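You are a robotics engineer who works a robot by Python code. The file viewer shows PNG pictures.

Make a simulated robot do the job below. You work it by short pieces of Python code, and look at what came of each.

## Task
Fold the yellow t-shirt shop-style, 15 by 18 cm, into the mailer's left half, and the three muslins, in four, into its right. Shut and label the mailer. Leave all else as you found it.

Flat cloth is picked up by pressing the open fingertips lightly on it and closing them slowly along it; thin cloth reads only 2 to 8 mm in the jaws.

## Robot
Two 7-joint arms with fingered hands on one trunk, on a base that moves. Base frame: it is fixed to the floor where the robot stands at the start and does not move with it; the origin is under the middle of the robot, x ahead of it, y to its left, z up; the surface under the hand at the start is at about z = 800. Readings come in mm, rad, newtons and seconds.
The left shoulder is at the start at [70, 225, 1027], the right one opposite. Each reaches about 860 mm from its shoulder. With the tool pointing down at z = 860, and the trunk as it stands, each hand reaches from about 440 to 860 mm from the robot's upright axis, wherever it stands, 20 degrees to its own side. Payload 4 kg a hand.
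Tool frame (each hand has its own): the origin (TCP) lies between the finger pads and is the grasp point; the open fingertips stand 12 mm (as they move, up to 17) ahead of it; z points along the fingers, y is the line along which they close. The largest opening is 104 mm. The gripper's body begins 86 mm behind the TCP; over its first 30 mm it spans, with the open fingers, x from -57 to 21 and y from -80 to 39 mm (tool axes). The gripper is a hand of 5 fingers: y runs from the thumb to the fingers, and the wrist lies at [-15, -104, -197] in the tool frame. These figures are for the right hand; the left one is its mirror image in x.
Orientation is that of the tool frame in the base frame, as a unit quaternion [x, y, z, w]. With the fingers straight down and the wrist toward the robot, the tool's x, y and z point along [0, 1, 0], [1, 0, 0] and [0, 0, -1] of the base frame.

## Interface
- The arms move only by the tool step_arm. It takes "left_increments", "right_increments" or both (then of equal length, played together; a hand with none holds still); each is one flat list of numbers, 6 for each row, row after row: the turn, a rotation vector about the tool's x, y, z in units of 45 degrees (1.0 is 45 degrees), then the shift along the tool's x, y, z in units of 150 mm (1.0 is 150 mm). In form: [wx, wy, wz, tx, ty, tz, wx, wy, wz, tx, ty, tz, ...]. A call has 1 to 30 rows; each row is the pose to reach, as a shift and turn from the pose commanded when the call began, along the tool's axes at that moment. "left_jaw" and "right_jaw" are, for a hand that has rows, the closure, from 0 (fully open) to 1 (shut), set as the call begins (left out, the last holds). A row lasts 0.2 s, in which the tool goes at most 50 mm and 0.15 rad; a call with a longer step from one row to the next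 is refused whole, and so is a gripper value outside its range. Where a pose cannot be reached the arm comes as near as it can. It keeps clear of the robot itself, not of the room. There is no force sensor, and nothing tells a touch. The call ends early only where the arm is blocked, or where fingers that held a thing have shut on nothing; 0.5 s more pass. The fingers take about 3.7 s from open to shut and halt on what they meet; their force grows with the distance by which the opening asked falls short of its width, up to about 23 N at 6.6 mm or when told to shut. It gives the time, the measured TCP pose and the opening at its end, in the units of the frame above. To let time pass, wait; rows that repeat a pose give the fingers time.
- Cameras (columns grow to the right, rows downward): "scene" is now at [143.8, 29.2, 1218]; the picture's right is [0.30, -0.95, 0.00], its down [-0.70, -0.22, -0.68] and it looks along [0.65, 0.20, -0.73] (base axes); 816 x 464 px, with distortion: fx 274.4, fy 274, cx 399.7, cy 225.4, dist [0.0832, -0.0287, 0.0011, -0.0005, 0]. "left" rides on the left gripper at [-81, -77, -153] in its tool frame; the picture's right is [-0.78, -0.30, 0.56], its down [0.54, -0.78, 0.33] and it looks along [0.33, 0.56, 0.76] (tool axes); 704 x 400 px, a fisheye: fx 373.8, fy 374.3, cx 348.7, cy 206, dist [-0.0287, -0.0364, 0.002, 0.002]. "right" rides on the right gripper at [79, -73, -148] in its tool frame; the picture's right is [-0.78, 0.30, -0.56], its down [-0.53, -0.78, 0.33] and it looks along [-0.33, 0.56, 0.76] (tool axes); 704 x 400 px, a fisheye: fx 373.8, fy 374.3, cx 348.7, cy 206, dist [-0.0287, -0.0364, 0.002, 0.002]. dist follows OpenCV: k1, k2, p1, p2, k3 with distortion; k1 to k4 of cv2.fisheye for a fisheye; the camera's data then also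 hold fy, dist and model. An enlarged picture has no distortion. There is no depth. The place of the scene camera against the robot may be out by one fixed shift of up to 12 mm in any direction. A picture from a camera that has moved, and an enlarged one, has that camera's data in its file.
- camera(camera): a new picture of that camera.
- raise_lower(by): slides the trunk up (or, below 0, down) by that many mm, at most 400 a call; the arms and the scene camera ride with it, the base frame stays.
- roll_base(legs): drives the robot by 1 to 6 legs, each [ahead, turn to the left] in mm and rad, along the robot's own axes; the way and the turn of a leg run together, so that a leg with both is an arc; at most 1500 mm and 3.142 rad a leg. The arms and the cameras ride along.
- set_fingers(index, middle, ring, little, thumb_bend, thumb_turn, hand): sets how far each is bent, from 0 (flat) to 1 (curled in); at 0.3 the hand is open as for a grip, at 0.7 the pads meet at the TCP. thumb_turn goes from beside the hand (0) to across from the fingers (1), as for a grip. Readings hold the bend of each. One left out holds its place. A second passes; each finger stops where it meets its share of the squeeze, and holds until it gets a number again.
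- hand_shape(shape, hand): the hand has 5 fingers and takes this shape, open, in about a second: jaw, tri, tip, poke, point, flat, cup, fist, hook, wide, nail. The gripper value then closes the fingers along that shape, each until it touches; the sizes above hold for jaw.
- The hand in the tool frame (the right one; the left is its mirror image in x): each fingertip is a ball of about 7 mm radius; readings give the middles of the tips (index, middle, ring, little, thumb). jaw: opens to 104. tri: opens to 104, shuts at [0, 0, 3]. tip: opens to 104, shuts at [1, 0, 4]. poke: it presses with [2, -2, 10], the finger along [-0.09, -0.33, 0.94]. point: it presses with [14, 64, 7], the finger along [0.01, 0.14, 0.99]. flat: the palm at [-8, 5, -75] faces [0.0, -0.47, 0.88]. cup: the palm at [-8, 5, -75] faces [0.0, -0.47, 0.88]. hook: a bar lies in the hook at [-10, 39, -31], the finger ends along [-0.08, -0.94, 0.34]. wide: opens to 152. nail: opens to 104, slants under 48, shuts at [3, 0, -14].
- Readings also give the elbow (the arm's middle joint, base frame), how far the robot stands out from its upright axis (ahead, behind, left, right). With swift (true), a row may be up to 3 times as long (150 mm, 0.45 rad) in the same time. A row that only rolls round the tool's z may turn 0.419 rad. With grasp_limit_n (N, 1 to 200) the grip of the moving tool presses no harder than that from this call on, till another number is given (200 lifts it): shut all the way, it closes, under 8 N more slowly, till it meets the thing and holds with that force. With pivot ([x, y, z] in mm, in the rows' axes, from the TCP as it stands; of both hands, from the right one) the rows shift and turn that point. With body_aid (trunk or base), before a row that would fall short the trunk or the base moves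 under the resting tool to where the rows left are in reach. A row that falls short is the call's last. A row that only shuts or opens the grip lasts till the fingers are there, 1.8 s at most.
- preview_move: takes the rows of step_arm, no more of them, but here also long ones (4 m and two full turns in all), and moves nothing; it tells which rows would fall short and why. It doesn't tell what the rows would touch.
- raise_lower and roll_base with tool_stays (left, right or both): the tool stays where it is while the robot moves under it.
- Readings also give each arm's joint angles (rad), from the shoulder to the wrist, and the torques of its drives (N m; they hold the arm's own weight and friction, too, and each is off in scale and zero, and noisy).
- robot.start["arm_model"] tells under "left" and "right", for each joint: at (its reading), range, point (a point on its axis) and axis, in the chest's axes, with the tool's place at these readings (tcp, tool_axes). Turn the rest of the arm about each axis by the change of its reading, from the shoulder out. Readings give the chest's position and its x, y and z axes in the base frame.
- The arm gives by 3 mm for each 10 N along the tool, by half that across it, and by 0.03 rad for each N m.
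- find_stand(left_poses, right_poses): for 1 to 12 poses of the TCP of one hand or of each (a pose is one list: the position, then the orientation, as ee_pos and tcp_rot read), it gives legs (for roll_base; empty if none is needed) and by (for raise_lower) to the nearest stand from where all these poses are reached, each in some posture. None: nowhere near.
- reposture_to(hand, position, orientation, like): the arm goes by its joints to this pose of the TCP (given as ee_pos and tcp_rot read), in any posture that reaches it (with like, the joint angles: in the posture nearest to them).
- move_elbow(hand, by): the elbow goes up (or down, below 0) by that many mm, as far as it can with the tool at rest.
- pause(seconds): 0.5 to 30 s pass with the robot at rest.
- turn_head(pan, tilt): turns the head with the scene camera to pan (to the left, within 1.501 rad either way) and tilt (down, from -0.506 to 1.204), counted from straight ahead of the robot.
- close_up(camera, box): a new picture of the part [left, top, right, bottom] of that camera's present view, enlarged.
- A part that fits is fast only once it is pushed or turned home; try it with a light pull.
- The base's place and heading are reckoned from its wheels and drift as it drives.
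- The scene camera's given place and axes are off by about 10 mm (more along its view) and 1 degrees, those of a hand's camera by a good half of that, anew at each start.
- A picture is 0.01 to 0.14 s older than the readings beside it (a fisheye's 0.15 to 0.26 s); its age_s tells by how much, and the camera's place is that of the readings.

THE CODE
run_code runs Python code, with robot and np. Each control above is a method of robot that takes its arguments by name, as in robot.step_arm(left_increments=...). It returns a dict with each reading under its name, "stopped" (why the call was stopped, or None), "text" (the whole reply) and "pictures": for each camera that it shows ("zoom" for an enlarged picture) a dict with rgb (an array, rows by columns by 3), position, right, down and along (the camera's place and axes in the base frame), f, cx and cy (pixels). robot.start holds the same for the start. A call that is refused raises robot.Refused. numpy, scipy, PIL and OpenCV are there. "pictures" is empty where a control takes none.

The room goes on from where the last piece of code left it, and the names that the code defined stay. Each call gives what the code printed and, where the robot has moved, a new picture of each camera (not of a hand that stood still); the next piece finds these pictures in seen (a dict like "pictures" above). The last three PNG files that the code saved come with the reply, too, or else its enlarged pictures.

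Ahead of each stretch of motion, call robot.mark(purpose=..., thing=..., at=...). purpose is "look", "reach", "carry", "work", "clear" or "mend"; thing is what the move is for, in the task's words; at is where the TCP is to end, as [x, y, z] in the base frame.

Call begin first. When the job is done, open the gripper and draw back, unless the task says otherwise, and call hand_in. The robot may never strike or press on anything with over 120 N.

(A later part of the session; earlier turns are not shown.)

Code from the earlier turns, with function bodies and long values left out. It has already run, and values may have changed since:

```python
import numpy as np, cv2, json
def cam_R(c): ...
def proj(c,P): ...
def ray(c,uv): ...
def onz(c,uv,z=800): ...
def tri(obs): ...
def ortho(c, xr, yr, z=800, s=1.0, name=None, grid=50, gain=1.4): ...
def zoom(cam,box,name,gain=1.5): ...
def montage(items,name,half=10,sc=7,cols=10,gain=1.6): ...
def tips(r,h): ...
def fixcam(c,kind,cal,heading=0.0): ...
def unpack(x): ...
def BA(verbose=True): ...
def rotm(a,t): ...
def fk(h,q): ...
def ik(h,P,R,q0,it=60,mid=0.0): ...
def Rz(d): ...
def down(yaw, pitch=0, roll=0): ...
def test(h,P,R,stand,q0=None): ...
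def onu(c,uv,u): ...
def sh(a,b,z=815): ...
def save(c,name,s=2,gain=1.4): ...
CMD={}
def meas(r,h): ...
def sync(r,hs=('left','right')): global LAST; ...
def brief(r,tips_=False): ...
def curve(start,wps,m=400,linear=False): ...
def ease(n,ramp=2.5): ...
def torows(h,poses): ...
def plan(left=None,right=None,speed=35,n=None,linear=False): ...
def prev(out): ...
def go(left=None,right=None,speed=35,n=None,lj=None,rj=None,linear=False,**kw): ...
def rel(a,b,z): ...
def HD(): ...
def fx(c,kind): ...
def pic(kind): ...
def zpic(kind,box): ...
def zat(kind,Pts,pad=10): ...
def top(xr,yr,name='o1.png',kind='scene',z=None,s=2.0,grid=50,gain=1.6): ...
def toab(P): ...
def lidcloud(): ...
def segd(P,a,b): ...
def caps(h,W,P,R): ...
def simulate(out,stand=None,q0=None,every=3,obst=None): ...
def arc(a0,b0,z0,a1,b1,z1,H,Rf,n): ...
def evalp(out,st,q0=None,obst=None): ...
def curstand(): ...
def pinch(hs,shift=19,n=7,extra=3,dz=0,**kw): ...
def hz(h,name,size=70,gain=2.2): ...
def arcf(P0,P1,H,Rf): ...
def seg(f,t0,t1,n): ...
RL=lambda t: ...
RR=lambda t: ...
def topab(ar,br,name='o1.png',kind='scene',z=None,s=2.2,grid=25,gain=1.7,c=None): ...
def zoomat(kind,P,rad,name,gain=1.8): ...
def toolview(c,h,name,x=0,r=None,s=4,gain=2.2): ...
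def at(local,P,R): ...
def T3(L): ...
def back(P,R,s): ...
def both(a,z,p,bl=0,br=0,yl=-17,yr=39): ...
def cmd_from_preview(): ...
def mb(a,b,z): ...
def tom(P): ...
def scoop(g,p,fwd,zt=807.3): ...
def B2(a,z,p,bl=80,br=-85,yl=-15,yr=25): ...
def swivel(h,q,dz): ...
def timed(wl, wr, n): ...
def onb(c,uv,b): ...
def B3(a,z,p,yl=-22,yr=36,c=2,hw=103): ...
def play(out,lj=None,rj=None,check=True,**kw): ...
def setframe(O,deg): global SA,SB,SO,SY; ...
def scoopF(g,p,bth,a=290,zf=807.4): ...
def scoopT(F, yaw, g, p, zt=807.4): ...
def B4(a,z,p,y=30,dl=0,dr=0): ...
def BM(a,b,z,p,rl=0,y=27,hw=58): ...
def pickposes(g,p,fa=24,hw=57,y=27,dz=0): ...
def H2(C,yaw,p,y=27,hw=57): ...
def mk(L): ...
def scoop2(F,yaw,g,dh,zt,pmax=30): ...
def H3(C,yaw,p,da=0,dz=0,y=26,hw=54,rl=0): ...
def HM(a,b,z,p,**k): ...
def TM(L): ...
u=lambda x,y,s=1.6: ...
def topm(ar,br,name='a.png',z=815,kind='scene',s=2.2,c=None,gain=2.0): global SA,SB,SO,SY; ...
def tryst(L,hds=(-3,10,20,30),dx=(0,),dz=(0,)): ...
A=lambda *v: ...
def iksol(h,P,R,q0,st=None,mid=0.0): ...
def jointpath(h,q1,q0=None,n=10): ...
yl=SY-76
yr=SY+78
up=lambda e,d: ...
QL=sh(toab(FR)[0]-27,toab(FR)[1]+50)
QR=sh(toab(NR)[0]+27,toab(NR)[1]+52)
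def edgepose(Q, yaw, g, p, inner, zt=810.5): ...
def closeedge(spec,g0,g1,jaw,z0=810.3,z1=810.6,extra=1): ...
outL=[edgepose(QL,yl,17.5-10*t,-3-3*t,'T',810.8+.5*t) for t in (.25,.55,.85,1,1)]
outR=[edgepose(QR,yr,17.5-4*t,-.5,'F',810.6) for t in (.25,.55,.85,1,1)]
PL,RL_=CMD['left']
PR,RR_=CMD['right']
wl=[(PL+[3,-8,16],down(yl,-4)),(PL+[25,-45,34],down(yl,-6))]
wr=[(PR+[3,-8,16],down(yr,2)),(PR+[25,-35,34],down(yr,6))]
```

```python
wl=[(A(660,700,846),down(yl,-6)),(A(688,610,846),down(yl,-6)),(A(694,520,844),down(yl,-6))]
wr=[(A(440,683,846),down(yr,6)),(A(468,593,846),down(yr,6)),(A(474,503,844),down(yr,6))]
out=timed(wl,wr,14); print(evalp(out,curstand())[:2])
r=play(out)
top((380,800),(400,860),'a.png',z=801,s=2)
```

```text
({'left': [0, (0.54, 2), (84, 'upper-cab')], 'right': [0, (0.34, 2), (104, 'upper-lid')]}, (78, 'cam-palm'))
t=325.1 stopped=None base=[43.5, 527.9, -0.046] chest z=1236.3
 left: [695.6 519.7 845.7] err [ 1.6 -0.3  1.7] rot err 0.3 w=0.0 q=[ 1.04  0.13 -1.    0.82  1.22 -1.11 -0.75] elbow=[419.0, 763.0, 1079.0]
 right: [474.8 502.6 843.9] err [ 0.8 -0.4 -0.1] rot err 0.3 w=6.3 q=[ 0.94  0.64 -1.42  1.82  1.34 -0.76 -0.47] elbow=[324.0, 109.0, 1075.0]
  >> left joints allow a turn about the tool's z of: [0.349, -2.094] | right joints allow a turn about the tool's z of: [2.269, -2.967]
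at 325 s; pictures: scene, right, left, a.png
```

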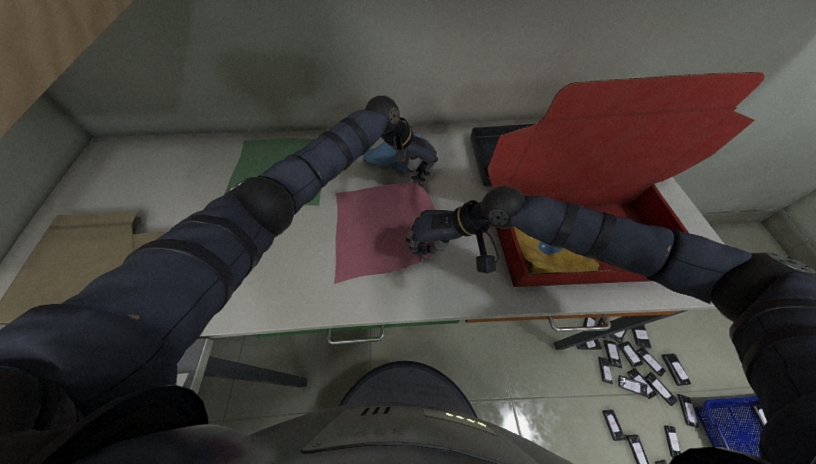

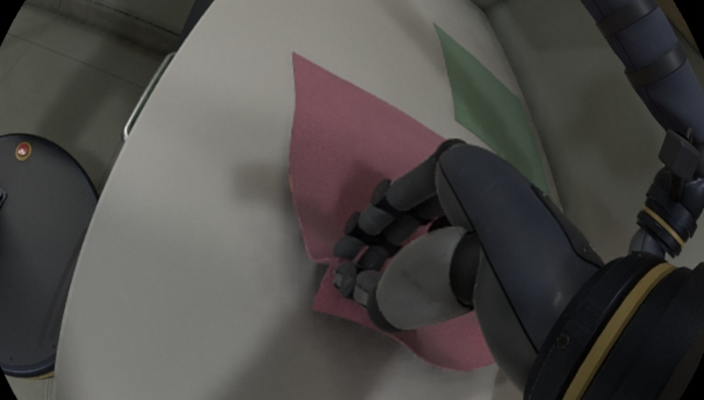

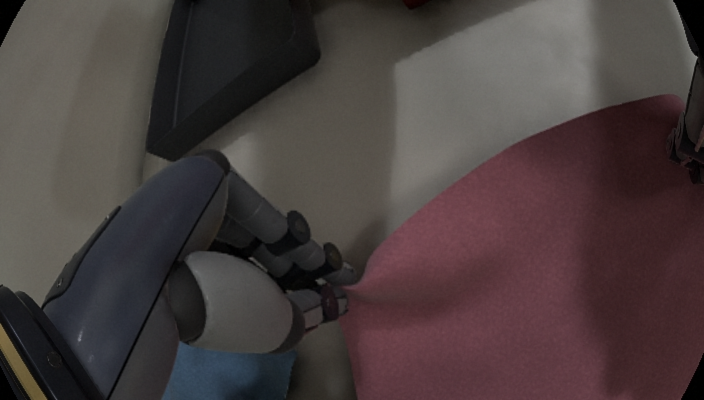

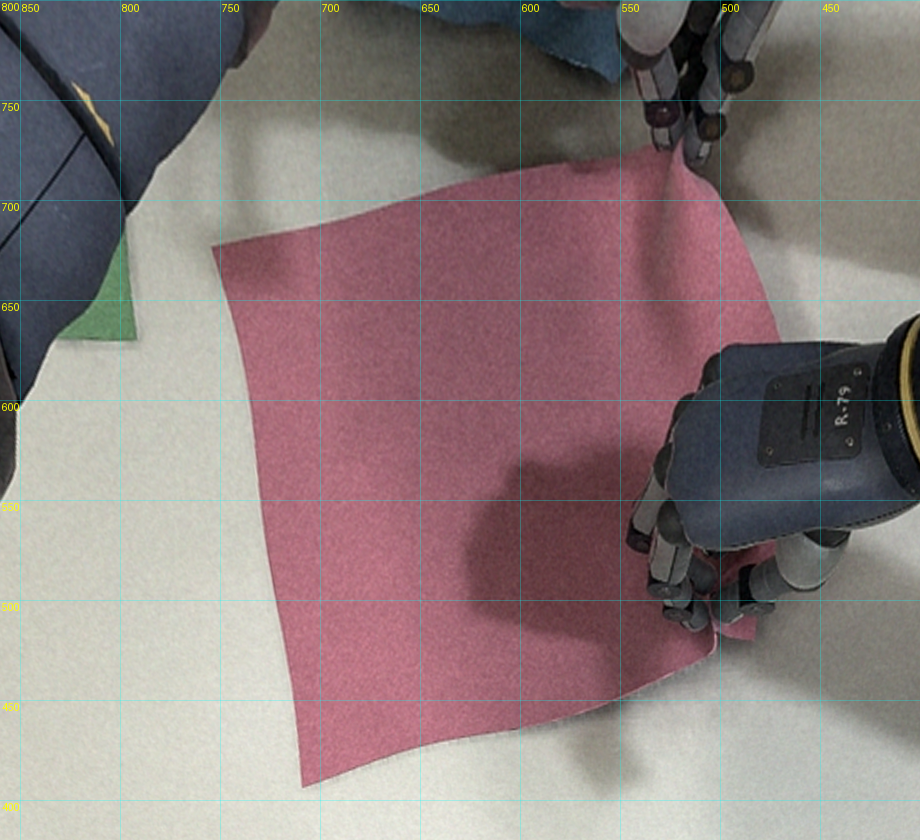

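```python
setframe(A(406,709,0),9.4)
print(toab(CMD['left'][0]),toab(CMD['right'][0]))
wl=[(sh(254,-190,882),down(-74,0)),(sh(254,-128,912),down(-77,10)),(sh(254,-78,878),down(-80,20)),(sh(254,-46,830),down(-82,26))]
wr=[(sh(32,-178,874),down(85,0)),(sh(28,-126,897),down(89,-9)),(sh(25,-88,870),down(93,-18)),(sh(23,-64,830),down(96,-24))]
out=timed(wl,wr,15); print(evalp(out,curstand())[:2])
robot.mark(purpose='work',thing='pink muslin',at=list(map(float,wl[-1][0])))
r=play(out)
topab((-50,330),(-220,60),'a.png',z=803,s=2.2); hz('left','b.png',110); hz('right','c.png',110);
```

```text
[ 253.264 -233.5  ] [  33.442 -214.34 ]
({'left': [0, (0.55, 2), (87, 'upper-cab')], 'right': [0, (0.33, 2), (105, 'wrist-lid')]}, (78, 'cam-palm'))
t=328.6 stopped=None base=[43.5, 527.9, -0.046] chest z=1236.1
 left: [665.9 705.1 831.5] err [ 1.8 -0.   1.5] rot err 0.2 w=0.0 q=[ 0.76  0.48 -0.56  0.77  1.85 -1.33 -1.66] elbow=[352.0, 884.0, 1033.0]
 right: [440.1 649.8 830. ] err [1.  0.2 0. ] rot err 0.3 w=6.3 q=[ 1.1  -0.08 -1.61  1.4   1.15 -1.27 -0.23] elbow=[401.0, 332.0, 1086.0]
  >> left joints allow a turn about the tool's z of: [0.349, -0.873] | right joints allow a turn about the tool's z of: [1.571, -0.698]
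at 329 s; pictures: scene, right, left, a.png, b.png, c.png
```

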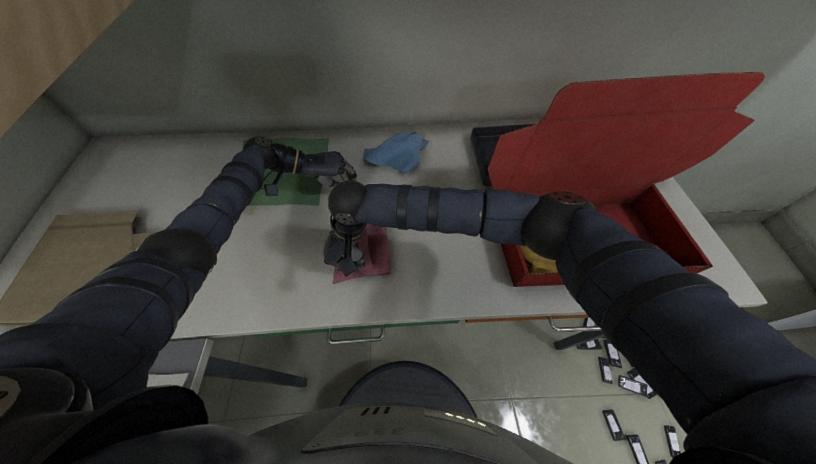

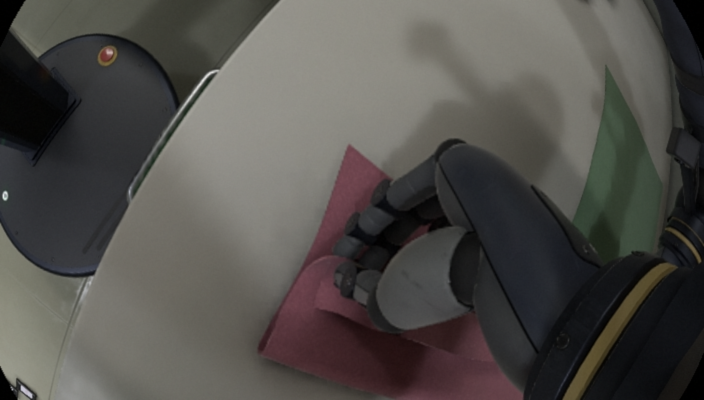

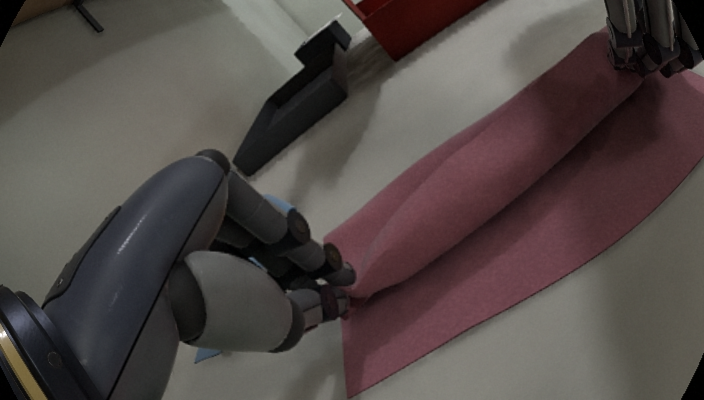

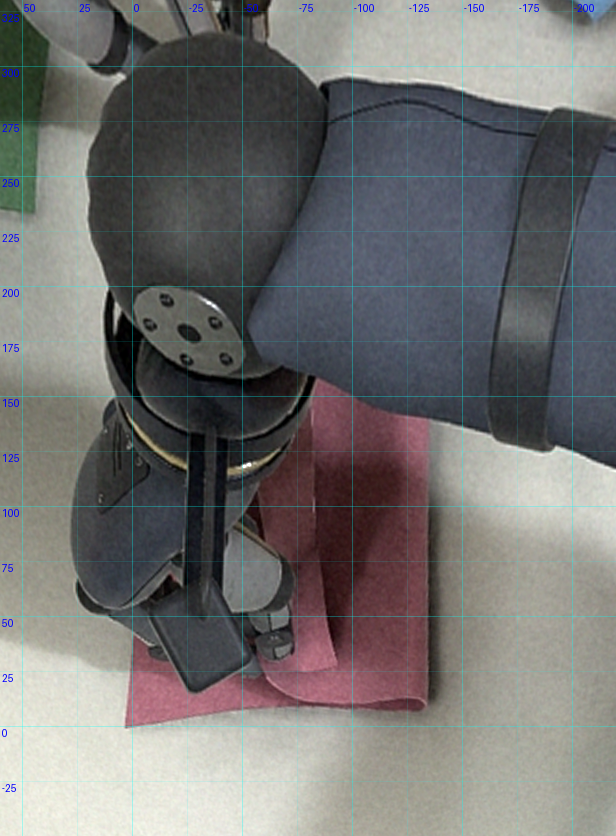

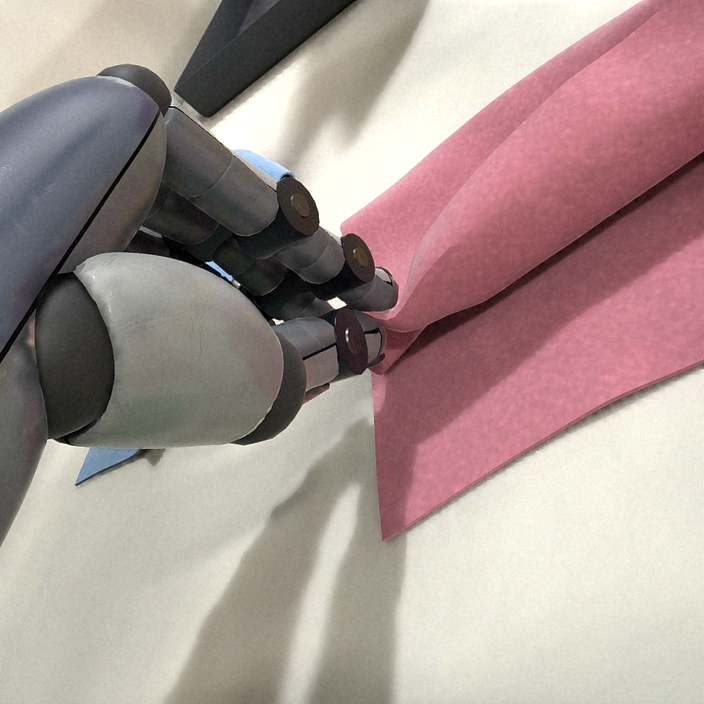

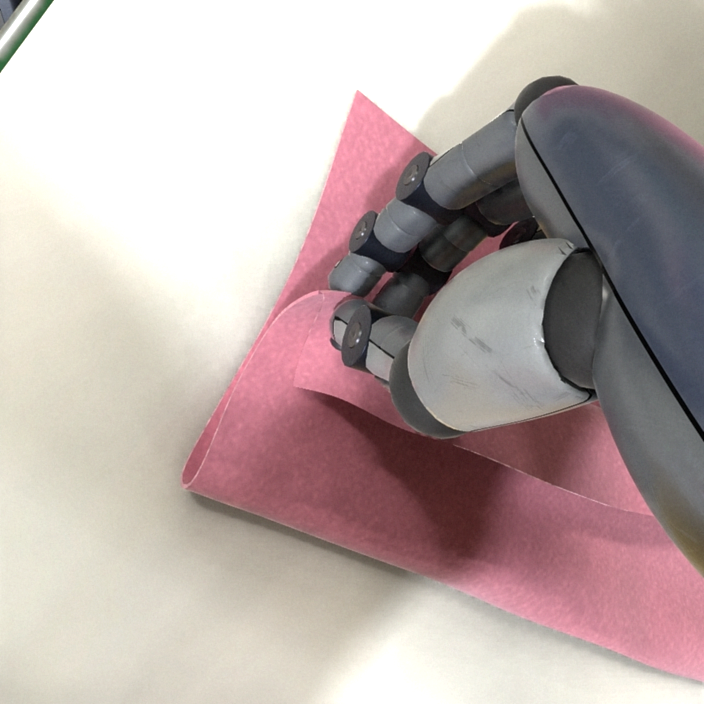

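```python
cL=pic('left'); cR=pic('right')
print('FL',toab(onz(cL,(348,399),801)),'fold far',toab(onz(cL,(325,239),807)))
print('NL',toab(onz(cR,(349,144),801)),'fold near',toab(onz(cR,(259,352),807)))
```

```text
FL [[272.657  -1.022]] fold far [[ 280.4   -130.822]]
NL [[-2.411  5.501]] fold near [[   4.805 -130.054]]
at 329 s; pictures: none, as the robot has not moved
```

```python
robot.mark(purpose='clear',thing='pink muslin',at=list(map(float,sh(254,25,870))))
RLe=down(-82,26); RRe=down(96,-24)
l=[(sh(254,b,z),RLe) for b,z in [(-47,828),(-45,827),(-39,827),(-30,827),(-19,828),(-7,830),(5,836),(15,848),(22,862),(25,870)]]
rr=[(sh(23,b,z),RRe) for b,z in [(-61,828),(-58,827),(-51,827),(-41,827),(-29,828),(-16,830),(-3,836),(8,848),(15,862),(18,870)]]
r=play({'left':l,'right':rr},lj=0.7,rj=0.7)
topab((-50,330),(-220,60),'a.png',z=803,s=2.2); cL=pic('left'); cR=pic('right'); save(cL,'b.png',1.5,1.8); save(cR,'c.png',1.5,1.8)
```

```text
t=331.2 stopped=None base=[43.5, 527.9, -0.046] chest z=1235.8
 left: [654.1 776.1 871.4] err [1.6 1.  1.4] rot err 0.3 w=31.1 q=[ 0.77  0.64 -0.55  0.84  1.92 -1.43 -1.63] elbow=[338.0, 929.0, 1052.0]
 right: [425.9 730.6 869.2] err [ 0.1  0.1 -0.8] rot err 0.3 w=30.4 q=[ 1.13 -0.32 -1.56  1.19  1.17 -1.34 -0.21] elbow=[391.0, 411.0, 1105.0]
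  >> left joints allow a turn about the tool's z of: [0.524, -1.047] | right joints allow a turn about the tool's z of: [0.698, 0.0]
at 331 s; pictures: scene, right, left, a.png, b.png, c.png
```

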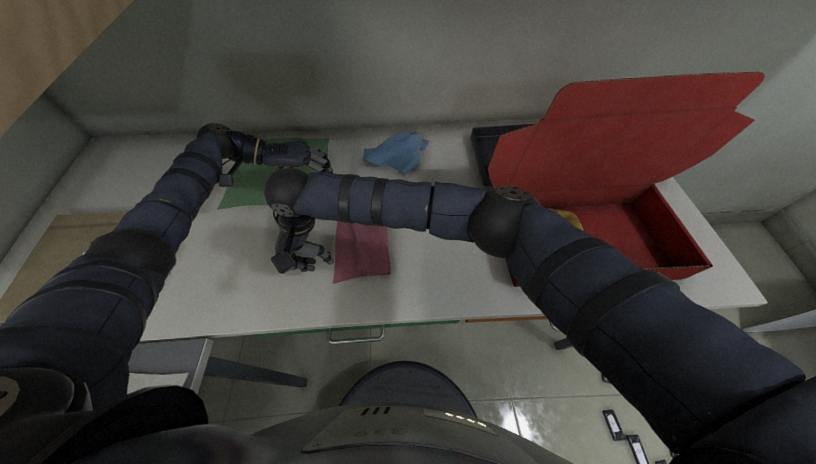

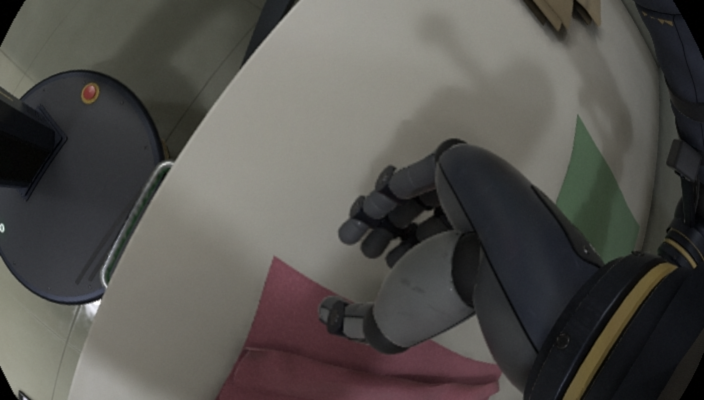

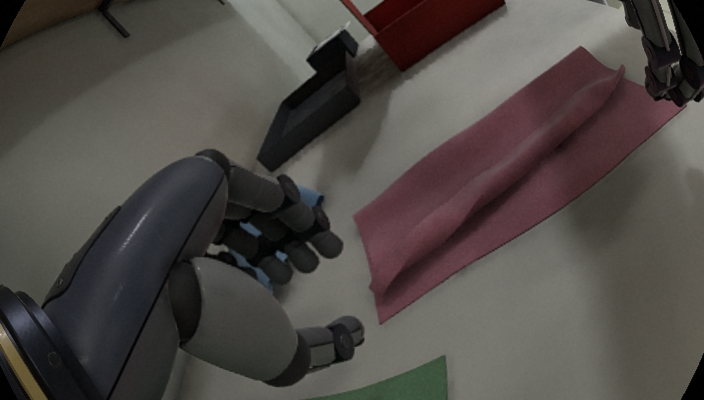

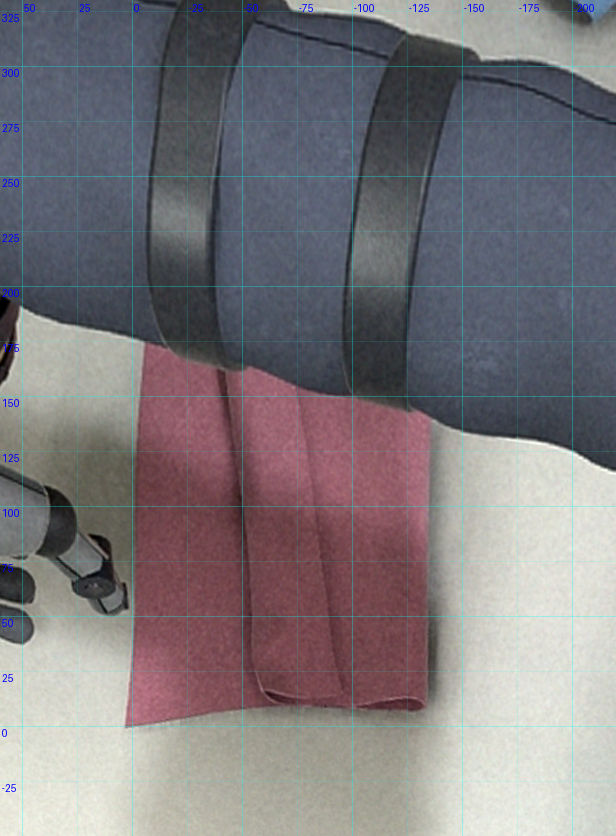

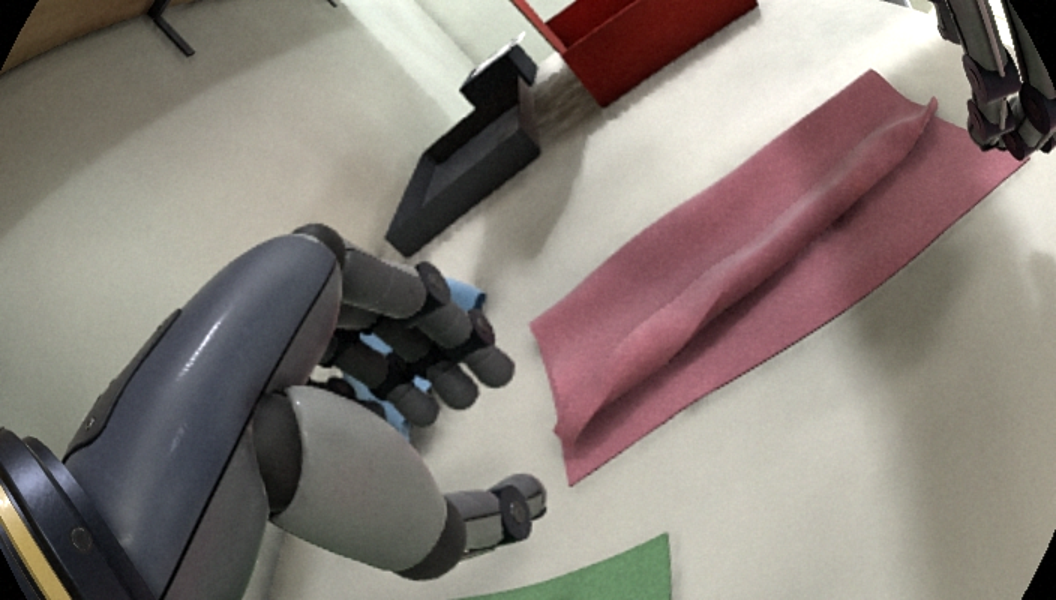

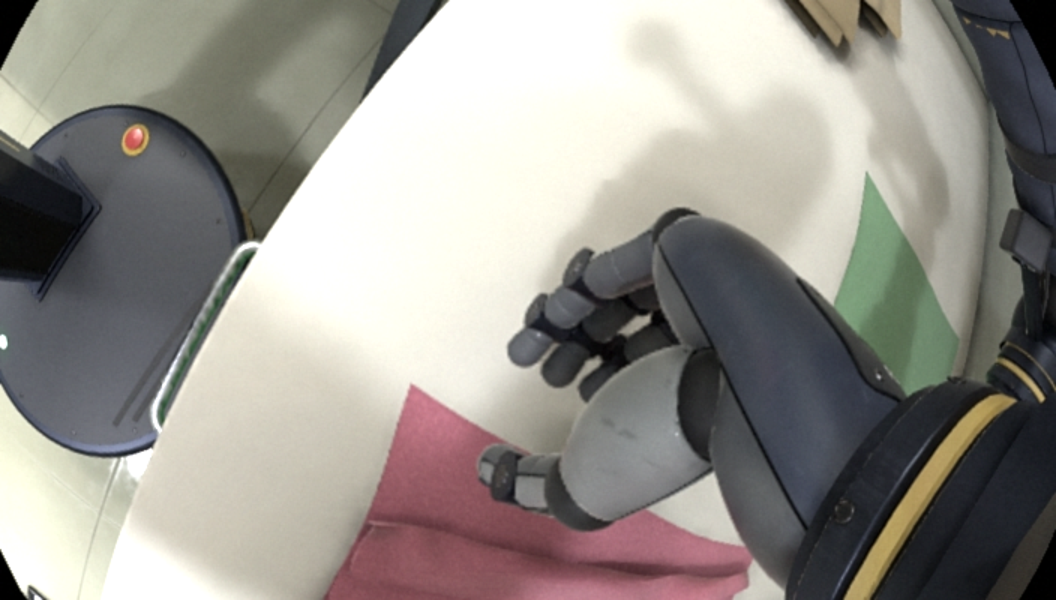

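```python
yr=SY+86
Qs=sh(50,-116)
e0=edgepose(Qs,yr,15.5,1,'T',813.6)
robot.mark(purpose='mend',thing='pink muslin',at=list(map(float,e0[0])))
out=plan(right=[(sh(42,-60,866),down(yr,-8)),up(e0,24),e0],speed=26)
r=play(out,rj=0.835,tips_=True)
hz('right','a.png',110); zoomat('left',e0[0],80,'b.png',2);
```

```text
t=333.3 stopped=None base=[43.5, 527.9, -0.046] chest z=1236.6
 left: [654.  775.7 871.4] err [1.5 0.6 1.4] rot err 0.3 w=31.1 q=[ 0.77  0.63 -0.55  0.83  1.92 -1.43 -1.64] elbow=[338.0, 928.0, 1053.0]
    tips [[-5.3, 22.5, 4.2], [11.5, 22.5, 3.8], [27.4, 22.7, -0.2], [43.1, 24.9, -11.3], [0.5, -24.4, 2.1]] bend [0.58, 0.58, 0.58, 0.58, 0.58, 1.0]
 right: [474.  618.2 814. ] err [1.2 0.1 0.4] rot err 0.2 w=16.4 q=[ 0.91  0.23 -1.41  1.48  1.3  -0.94 -0.62] elbow=[365.0, 234.0, 1040.0]
    tips [[5.4, 16.1, 4.2], [-11.1, 14.9, 3.5], [-27.4, 16.6, 0.9], [-43.6, 18.7, -12.9], [0.0, -18.1, 2.4]] bend [0.63, 0.63, 0.63, 0.63, 0.63, 1.0]
  >> right joints allow a turn about the tool's z of: [1.92, -1.571]
at 334 s; pictures: scene, right, a.png, b.png
```

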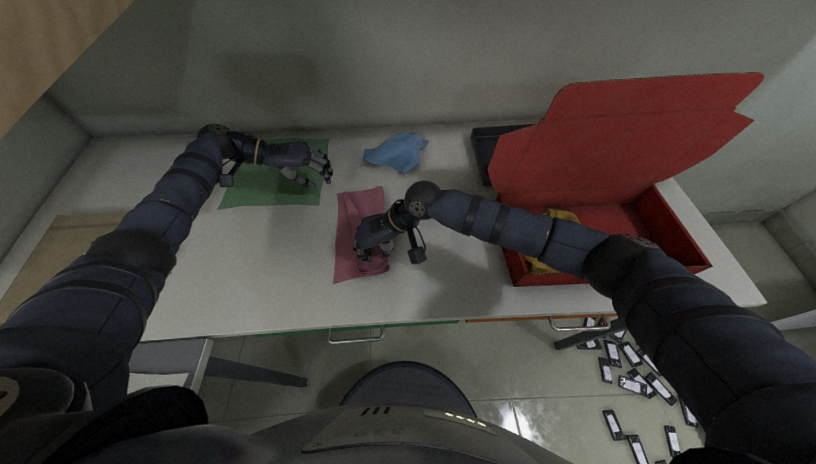

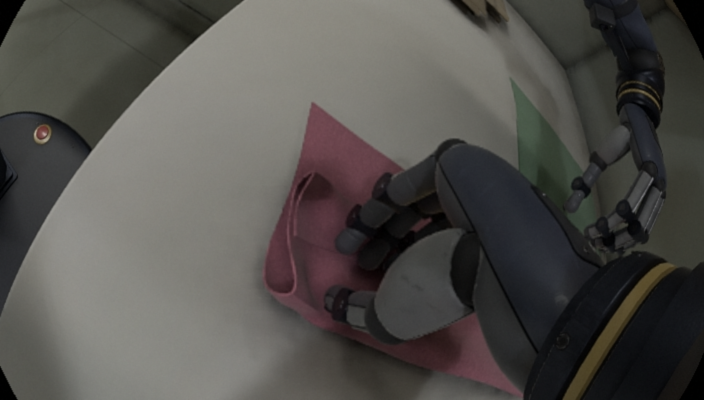

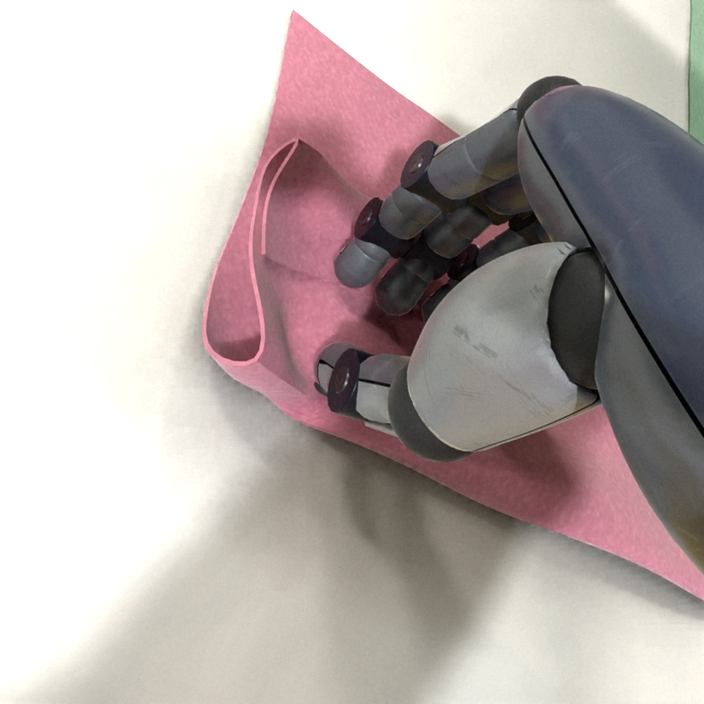

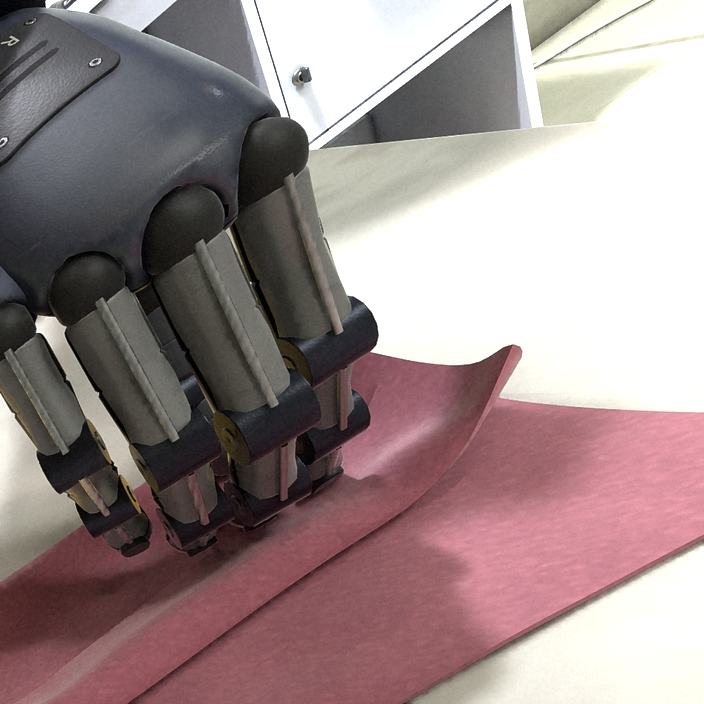

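```python
n=11
L=[edgepose(Qs,yr,15.5,1,'T',812.6)]
r=play({'right':L})
L=[edgepose(Qs,yr,15.5+(46-15.5)*min(1,(i+.9)/n),1-1.2*min(1,(i+1)/n),'T',812.6-.6*min(1,(i+1)/n)) for i in range(n)]
r=play({'right':L},rj=0.25,tips_=True)
hz('right','a.png',130); zoomat('left',sh(130,-60,805),130,'b.png',2);
```

```text
t=334.2 stopped=None base=[43.5, 527.9, -0.046] chest z=1236.5
 left: [653.9 775.8 871.3] err [1.4 0.7 1.3] rot err 0.3 w=31.1 q=[ 0.77  0.63 -0.55  0.83  1.92 -1.43 -1.64] elbow=[338.0, 928.0, 1053.0]
 right: [474.  618.1 813.8] err [1.2 0.  1.2] rot err 0.2 w=18.2 q=[ 0.91  0.23 -1.41  1.48  1.3  -0.94 -0.62] elbow=[365.0, 233.0, 1040.0]
  >> right joints allow a turn about the tool's z of: [1.92, -1.571]
t=336.9 stopped=None base=[43.5, 527.9, -0.046] chest z=1236.5
 left: [653.9 775.7 871.3] err [1.4 0.6 1.3] rot err 0.3 w=31.1 q=[ 0.77  0.63 -0.55  0.83  1.92 -1.43 -1.64] elbow=[338.0, 928.0, 1053.0]
    tips [[-5.3, 22.5, 4.2], [11.5, 22.5, 3.8], [27.4, 22.7, -0.2], [43.1, 24.9, -11.3], [0.5, -24.4, 2.1]] bend [0.58, 0.58, 0.58, 0.58, 0.58, 1.0]
 right: [470.4 647.8 813.1] err [ 0.4 -0.5  1.1] rot err 0.4 w=42.0 q=[ 0.92  0.14 -1.43  1.43  1.25 -0.96 -0.57] elbow=[371.0, 263.0, 1040.0]
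    tips [[5.7, 26.4, 4.1], [-11.3, 29.5, 3.7], [-27.2, 23.5, 0.6], [-41.5, 24.3, -11.8], [0.2, -30.6, 2.7]] bend [0.56, 0.53, 0.58, 0.58, 0.54, 1.0]
  >> right joints allow a turn about the tool's z of: [1.745, -1.222]
at 337 s; pictures: scene, right, a.png, b.png
```

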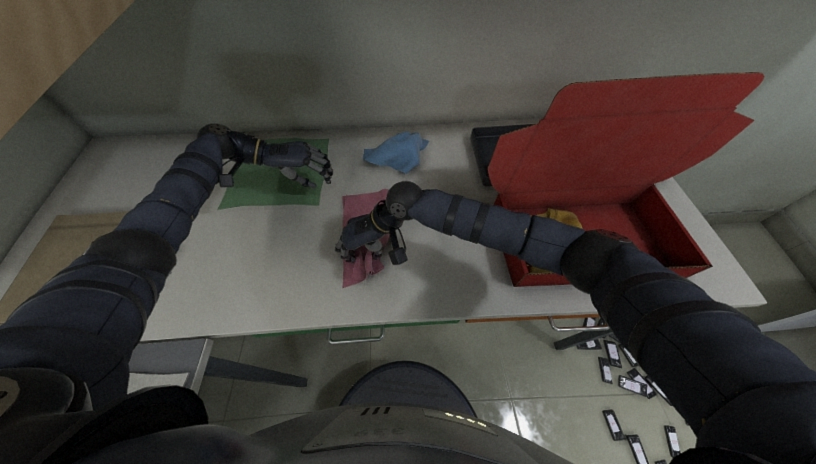

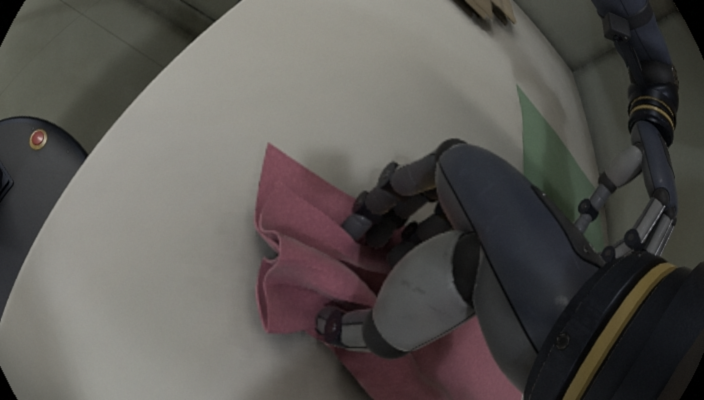

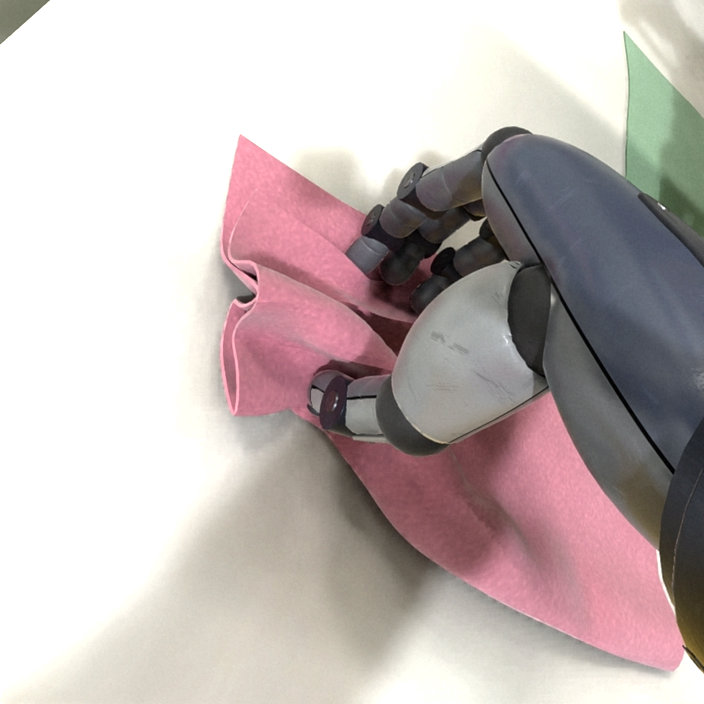

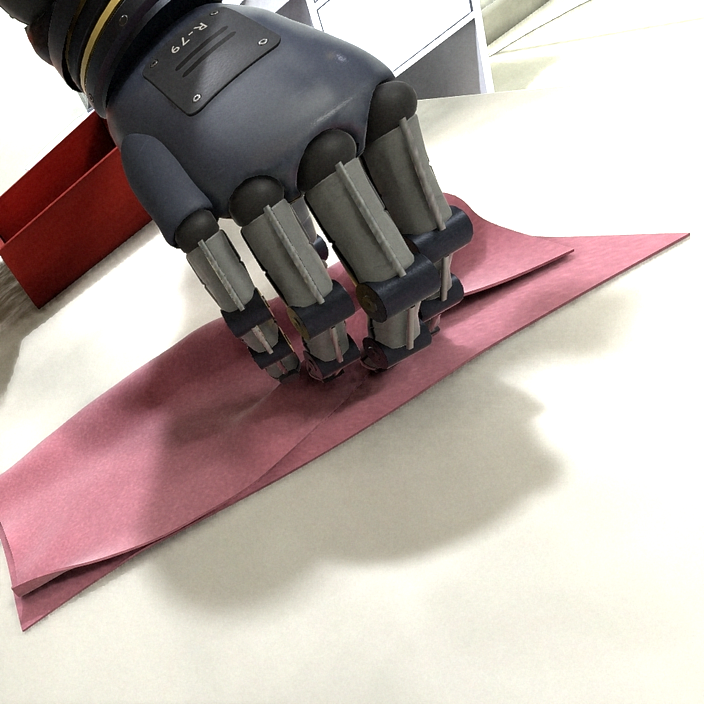

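```python
print(r['text'])
r2=robot.camera(camera='right'); print(r2['text'])
hz('right','a.png',130);
```

```text
time_s: 336.9
left_ee_pos: [653.9, 775.7, 871.3]
left_tcp_rot: [0.972, 0.067, 0.018, 0.223]
left_width: 31.1
left_shape: jaw
left_bend: [0.58, 0.58, 0.58, 0.58, 0.58, 1.0]
left_fingertips: [[-5.3, 22.5, 4.2], [11.5, 22.5, 3.8], [27.4, 22.7, -0.2], [43.1, 24.9, -11.3], [0.5, -24.4, 2.1]]
left_joint angles: [0.768, 0.634, -0.548, 0.833, 1.925, -1.431, -1.635]
left_joint torques: [14.33, 8.88, 5.24, 3.8, 0.87, -0.08, 0.03]
left_elbow: [338.0, 928.0, 1053.0]
right_ee_pos: [470.4, 647.8, 813.1]
right_tcp_rot: [-0.048, 0.999, -0.004, 0.002]
right_width: 42.0
right_shape: jaw
right_bend: [0.56, 0.53, 0.58, 0.58, 0.54, 1.0]
right_fingertips: [[5.7, 26.4, 4.1], [-11.3, 29.5, 3.7], [-27.2, 23.5, 0.6], [-41.5, 24.3, -11.8], [0.2, -30.6, 2.7]]
right_joint angles: [0.922, 0.138, -1.426, 1.426, 1.253, -0.955, -0.567]
right_joint torques: [15.41, -3.77, 4.98, 3.68, 0.43, 0.59, 0.06]
right_elbow: [371.0, 263.0, 1040.0]
right joints allow a turn about the tool's z of: [1.745, -1.222]
trunk travel left (down, up): [-731.0, 209.0]
robot x, y, heading: [43.5, 527.9, -0.046]
stands out: [650.0, 270.0, 510.0, 320.0]
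chest position: [48.3, 528.7, 1236.5]
chest axes: [[0.999, -0.0449, 0.0001], [0.0449, 0.999, 0.0], [-0.0001, 0.0, 1.0]]
head pan, tilt: [0.099, 1.0]
taken
at 337 s; pictures: a.png
```

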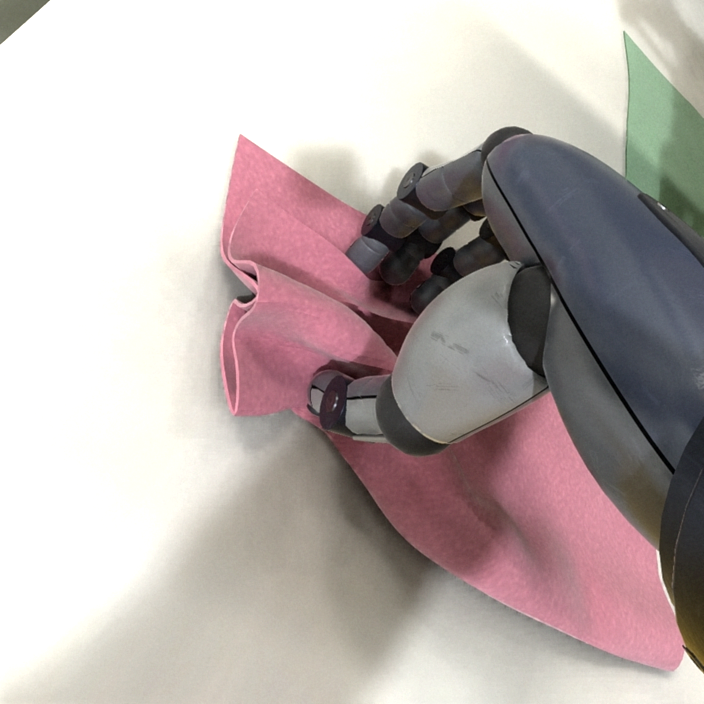

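```python
P,R=CMD['right']
robot.mark(purpose='clear',thing='pink muslin',at=list(map(float,P+[0,-60,70])))
out=plan(right=[(P+[0,0,22],R),(P+[0,-25,55],down(yr-6,4)),(P+[5,-90,75],down(yr-18,10))],speed=24)
r=play(out,rj=0.4,tips_=True)
topab((-50,330),(-220,60),'a.png',z=803,s=2.2); cL=pic('left'); cR=pic('right'); save(cL,'b.png',1.5,1.8); save(cR,'c.png',1.5,1.8)
```

```text
t=338.9 stopped=None base=[43.5, 527.9, -0.046] chest z=1235.4
 left: [654.1 775.7 871.3] err [1.6 0.6 1.3] rot err 0.2 w=31.1 q=[ 0.77  0.64 -0.55  0.84  1.93 -1.43 -1.63] elbow=[338.0, 928.0, 1052.0]
    tips [[-5.3, 22.5, 4.2], [11.5, 22.5, 3.8], [27.4, 22.7, -0.2], [43.1, 24.9, -11.3], [0.5, -24.4, 2.1]] bend [0.58, 0.58, 0.58, 0.58, 0.58, 1.0]
 right: [475.2 557.5 887.1] err [ 0.2 -0.8  0.1] rot err 0.2 w=62.6 q=[ 0.87  0.54 -1.28  1.88  1.14 -0.84 -0.22] elbow=[329.0, 139.0, 1050.0]
    tips [[6.5, 38.6, 3.5], [-11.4, 38.2, 4.0], [-28.1, 38.5, 0.1], [-43.1, 41.1, -13.4], [0.5, -38.9, 3.2]] bend [0.46, 0.46, 0.46, 0.46, 0.46, 1.0]
  >> right joints allow a turn about the tool's z of: [1.92, -3.142]
at 339 s; pictures: scene, right, a.png, b.png, c.png
```

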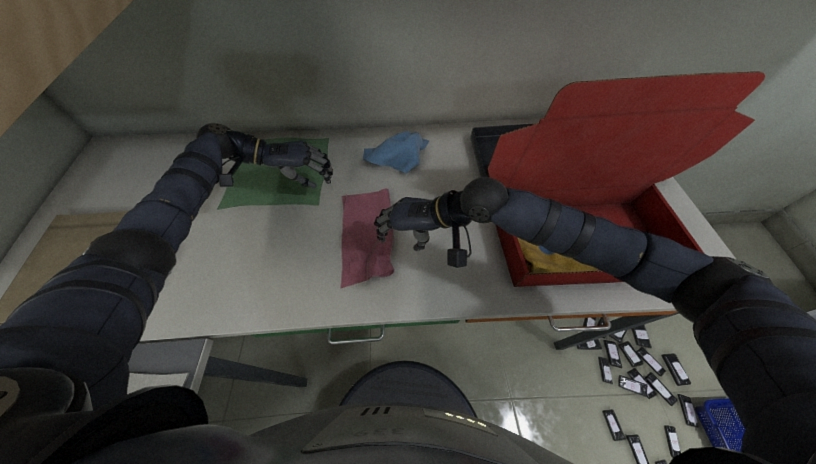

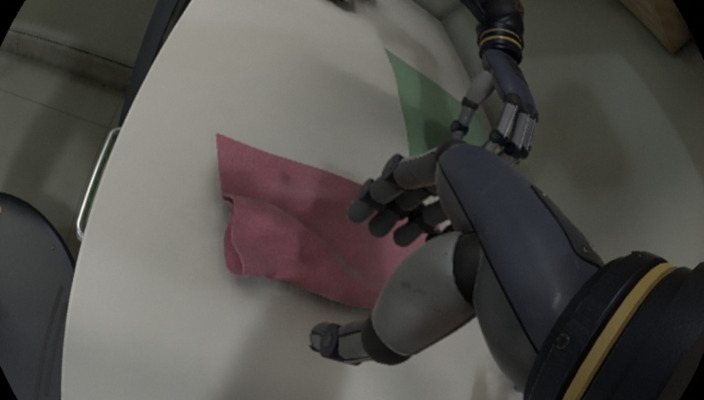

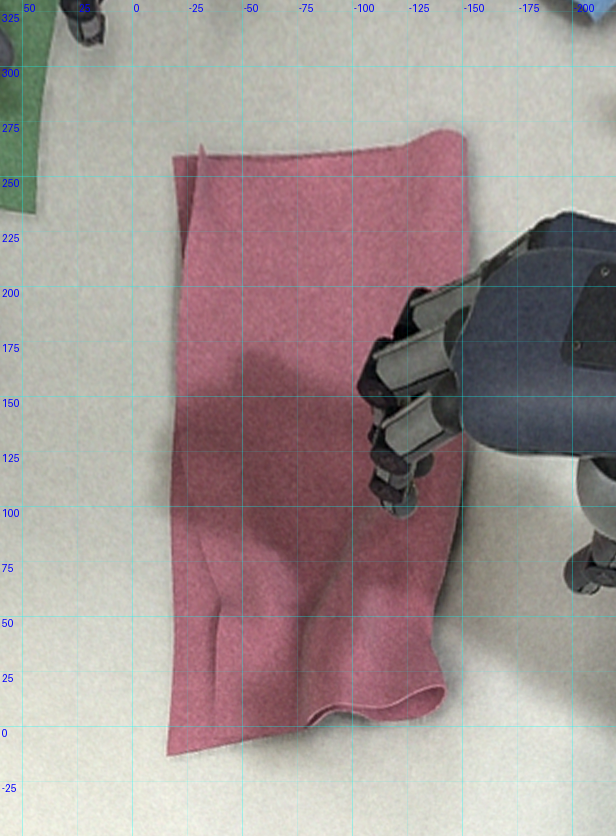

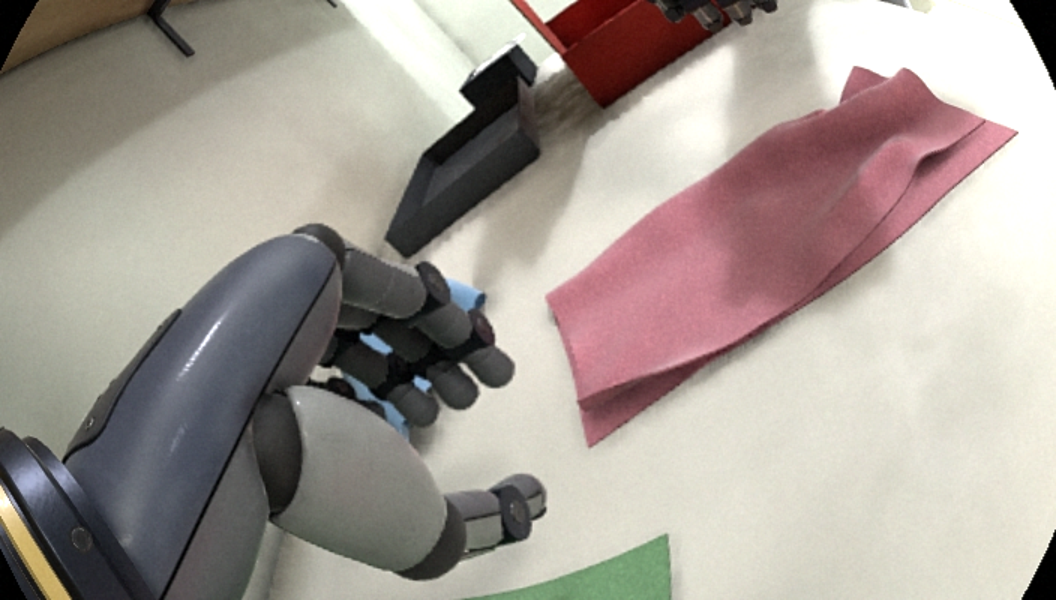

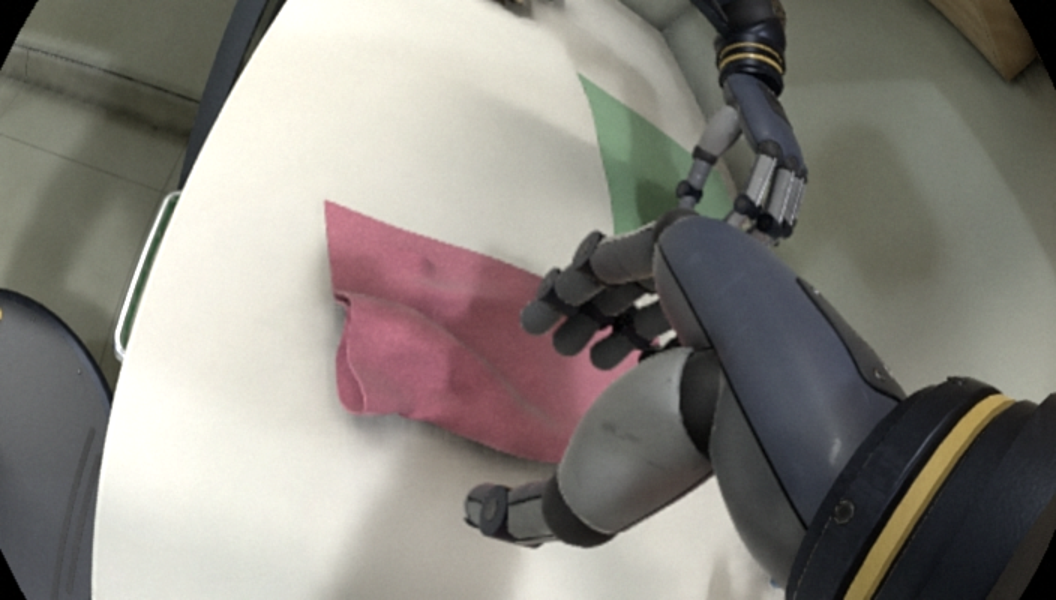

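```python
cL=zoomat('left',sh(245,-50,805),50,'a.png',2); cR=zoomat('right',sh(20,-85,805),75,'b.png',2); cS=zoomat('scene',sh(25,-85,805),75,'c.png',2)
```

```text
at 339 s; pictures: a.png, b.png, c.png
```

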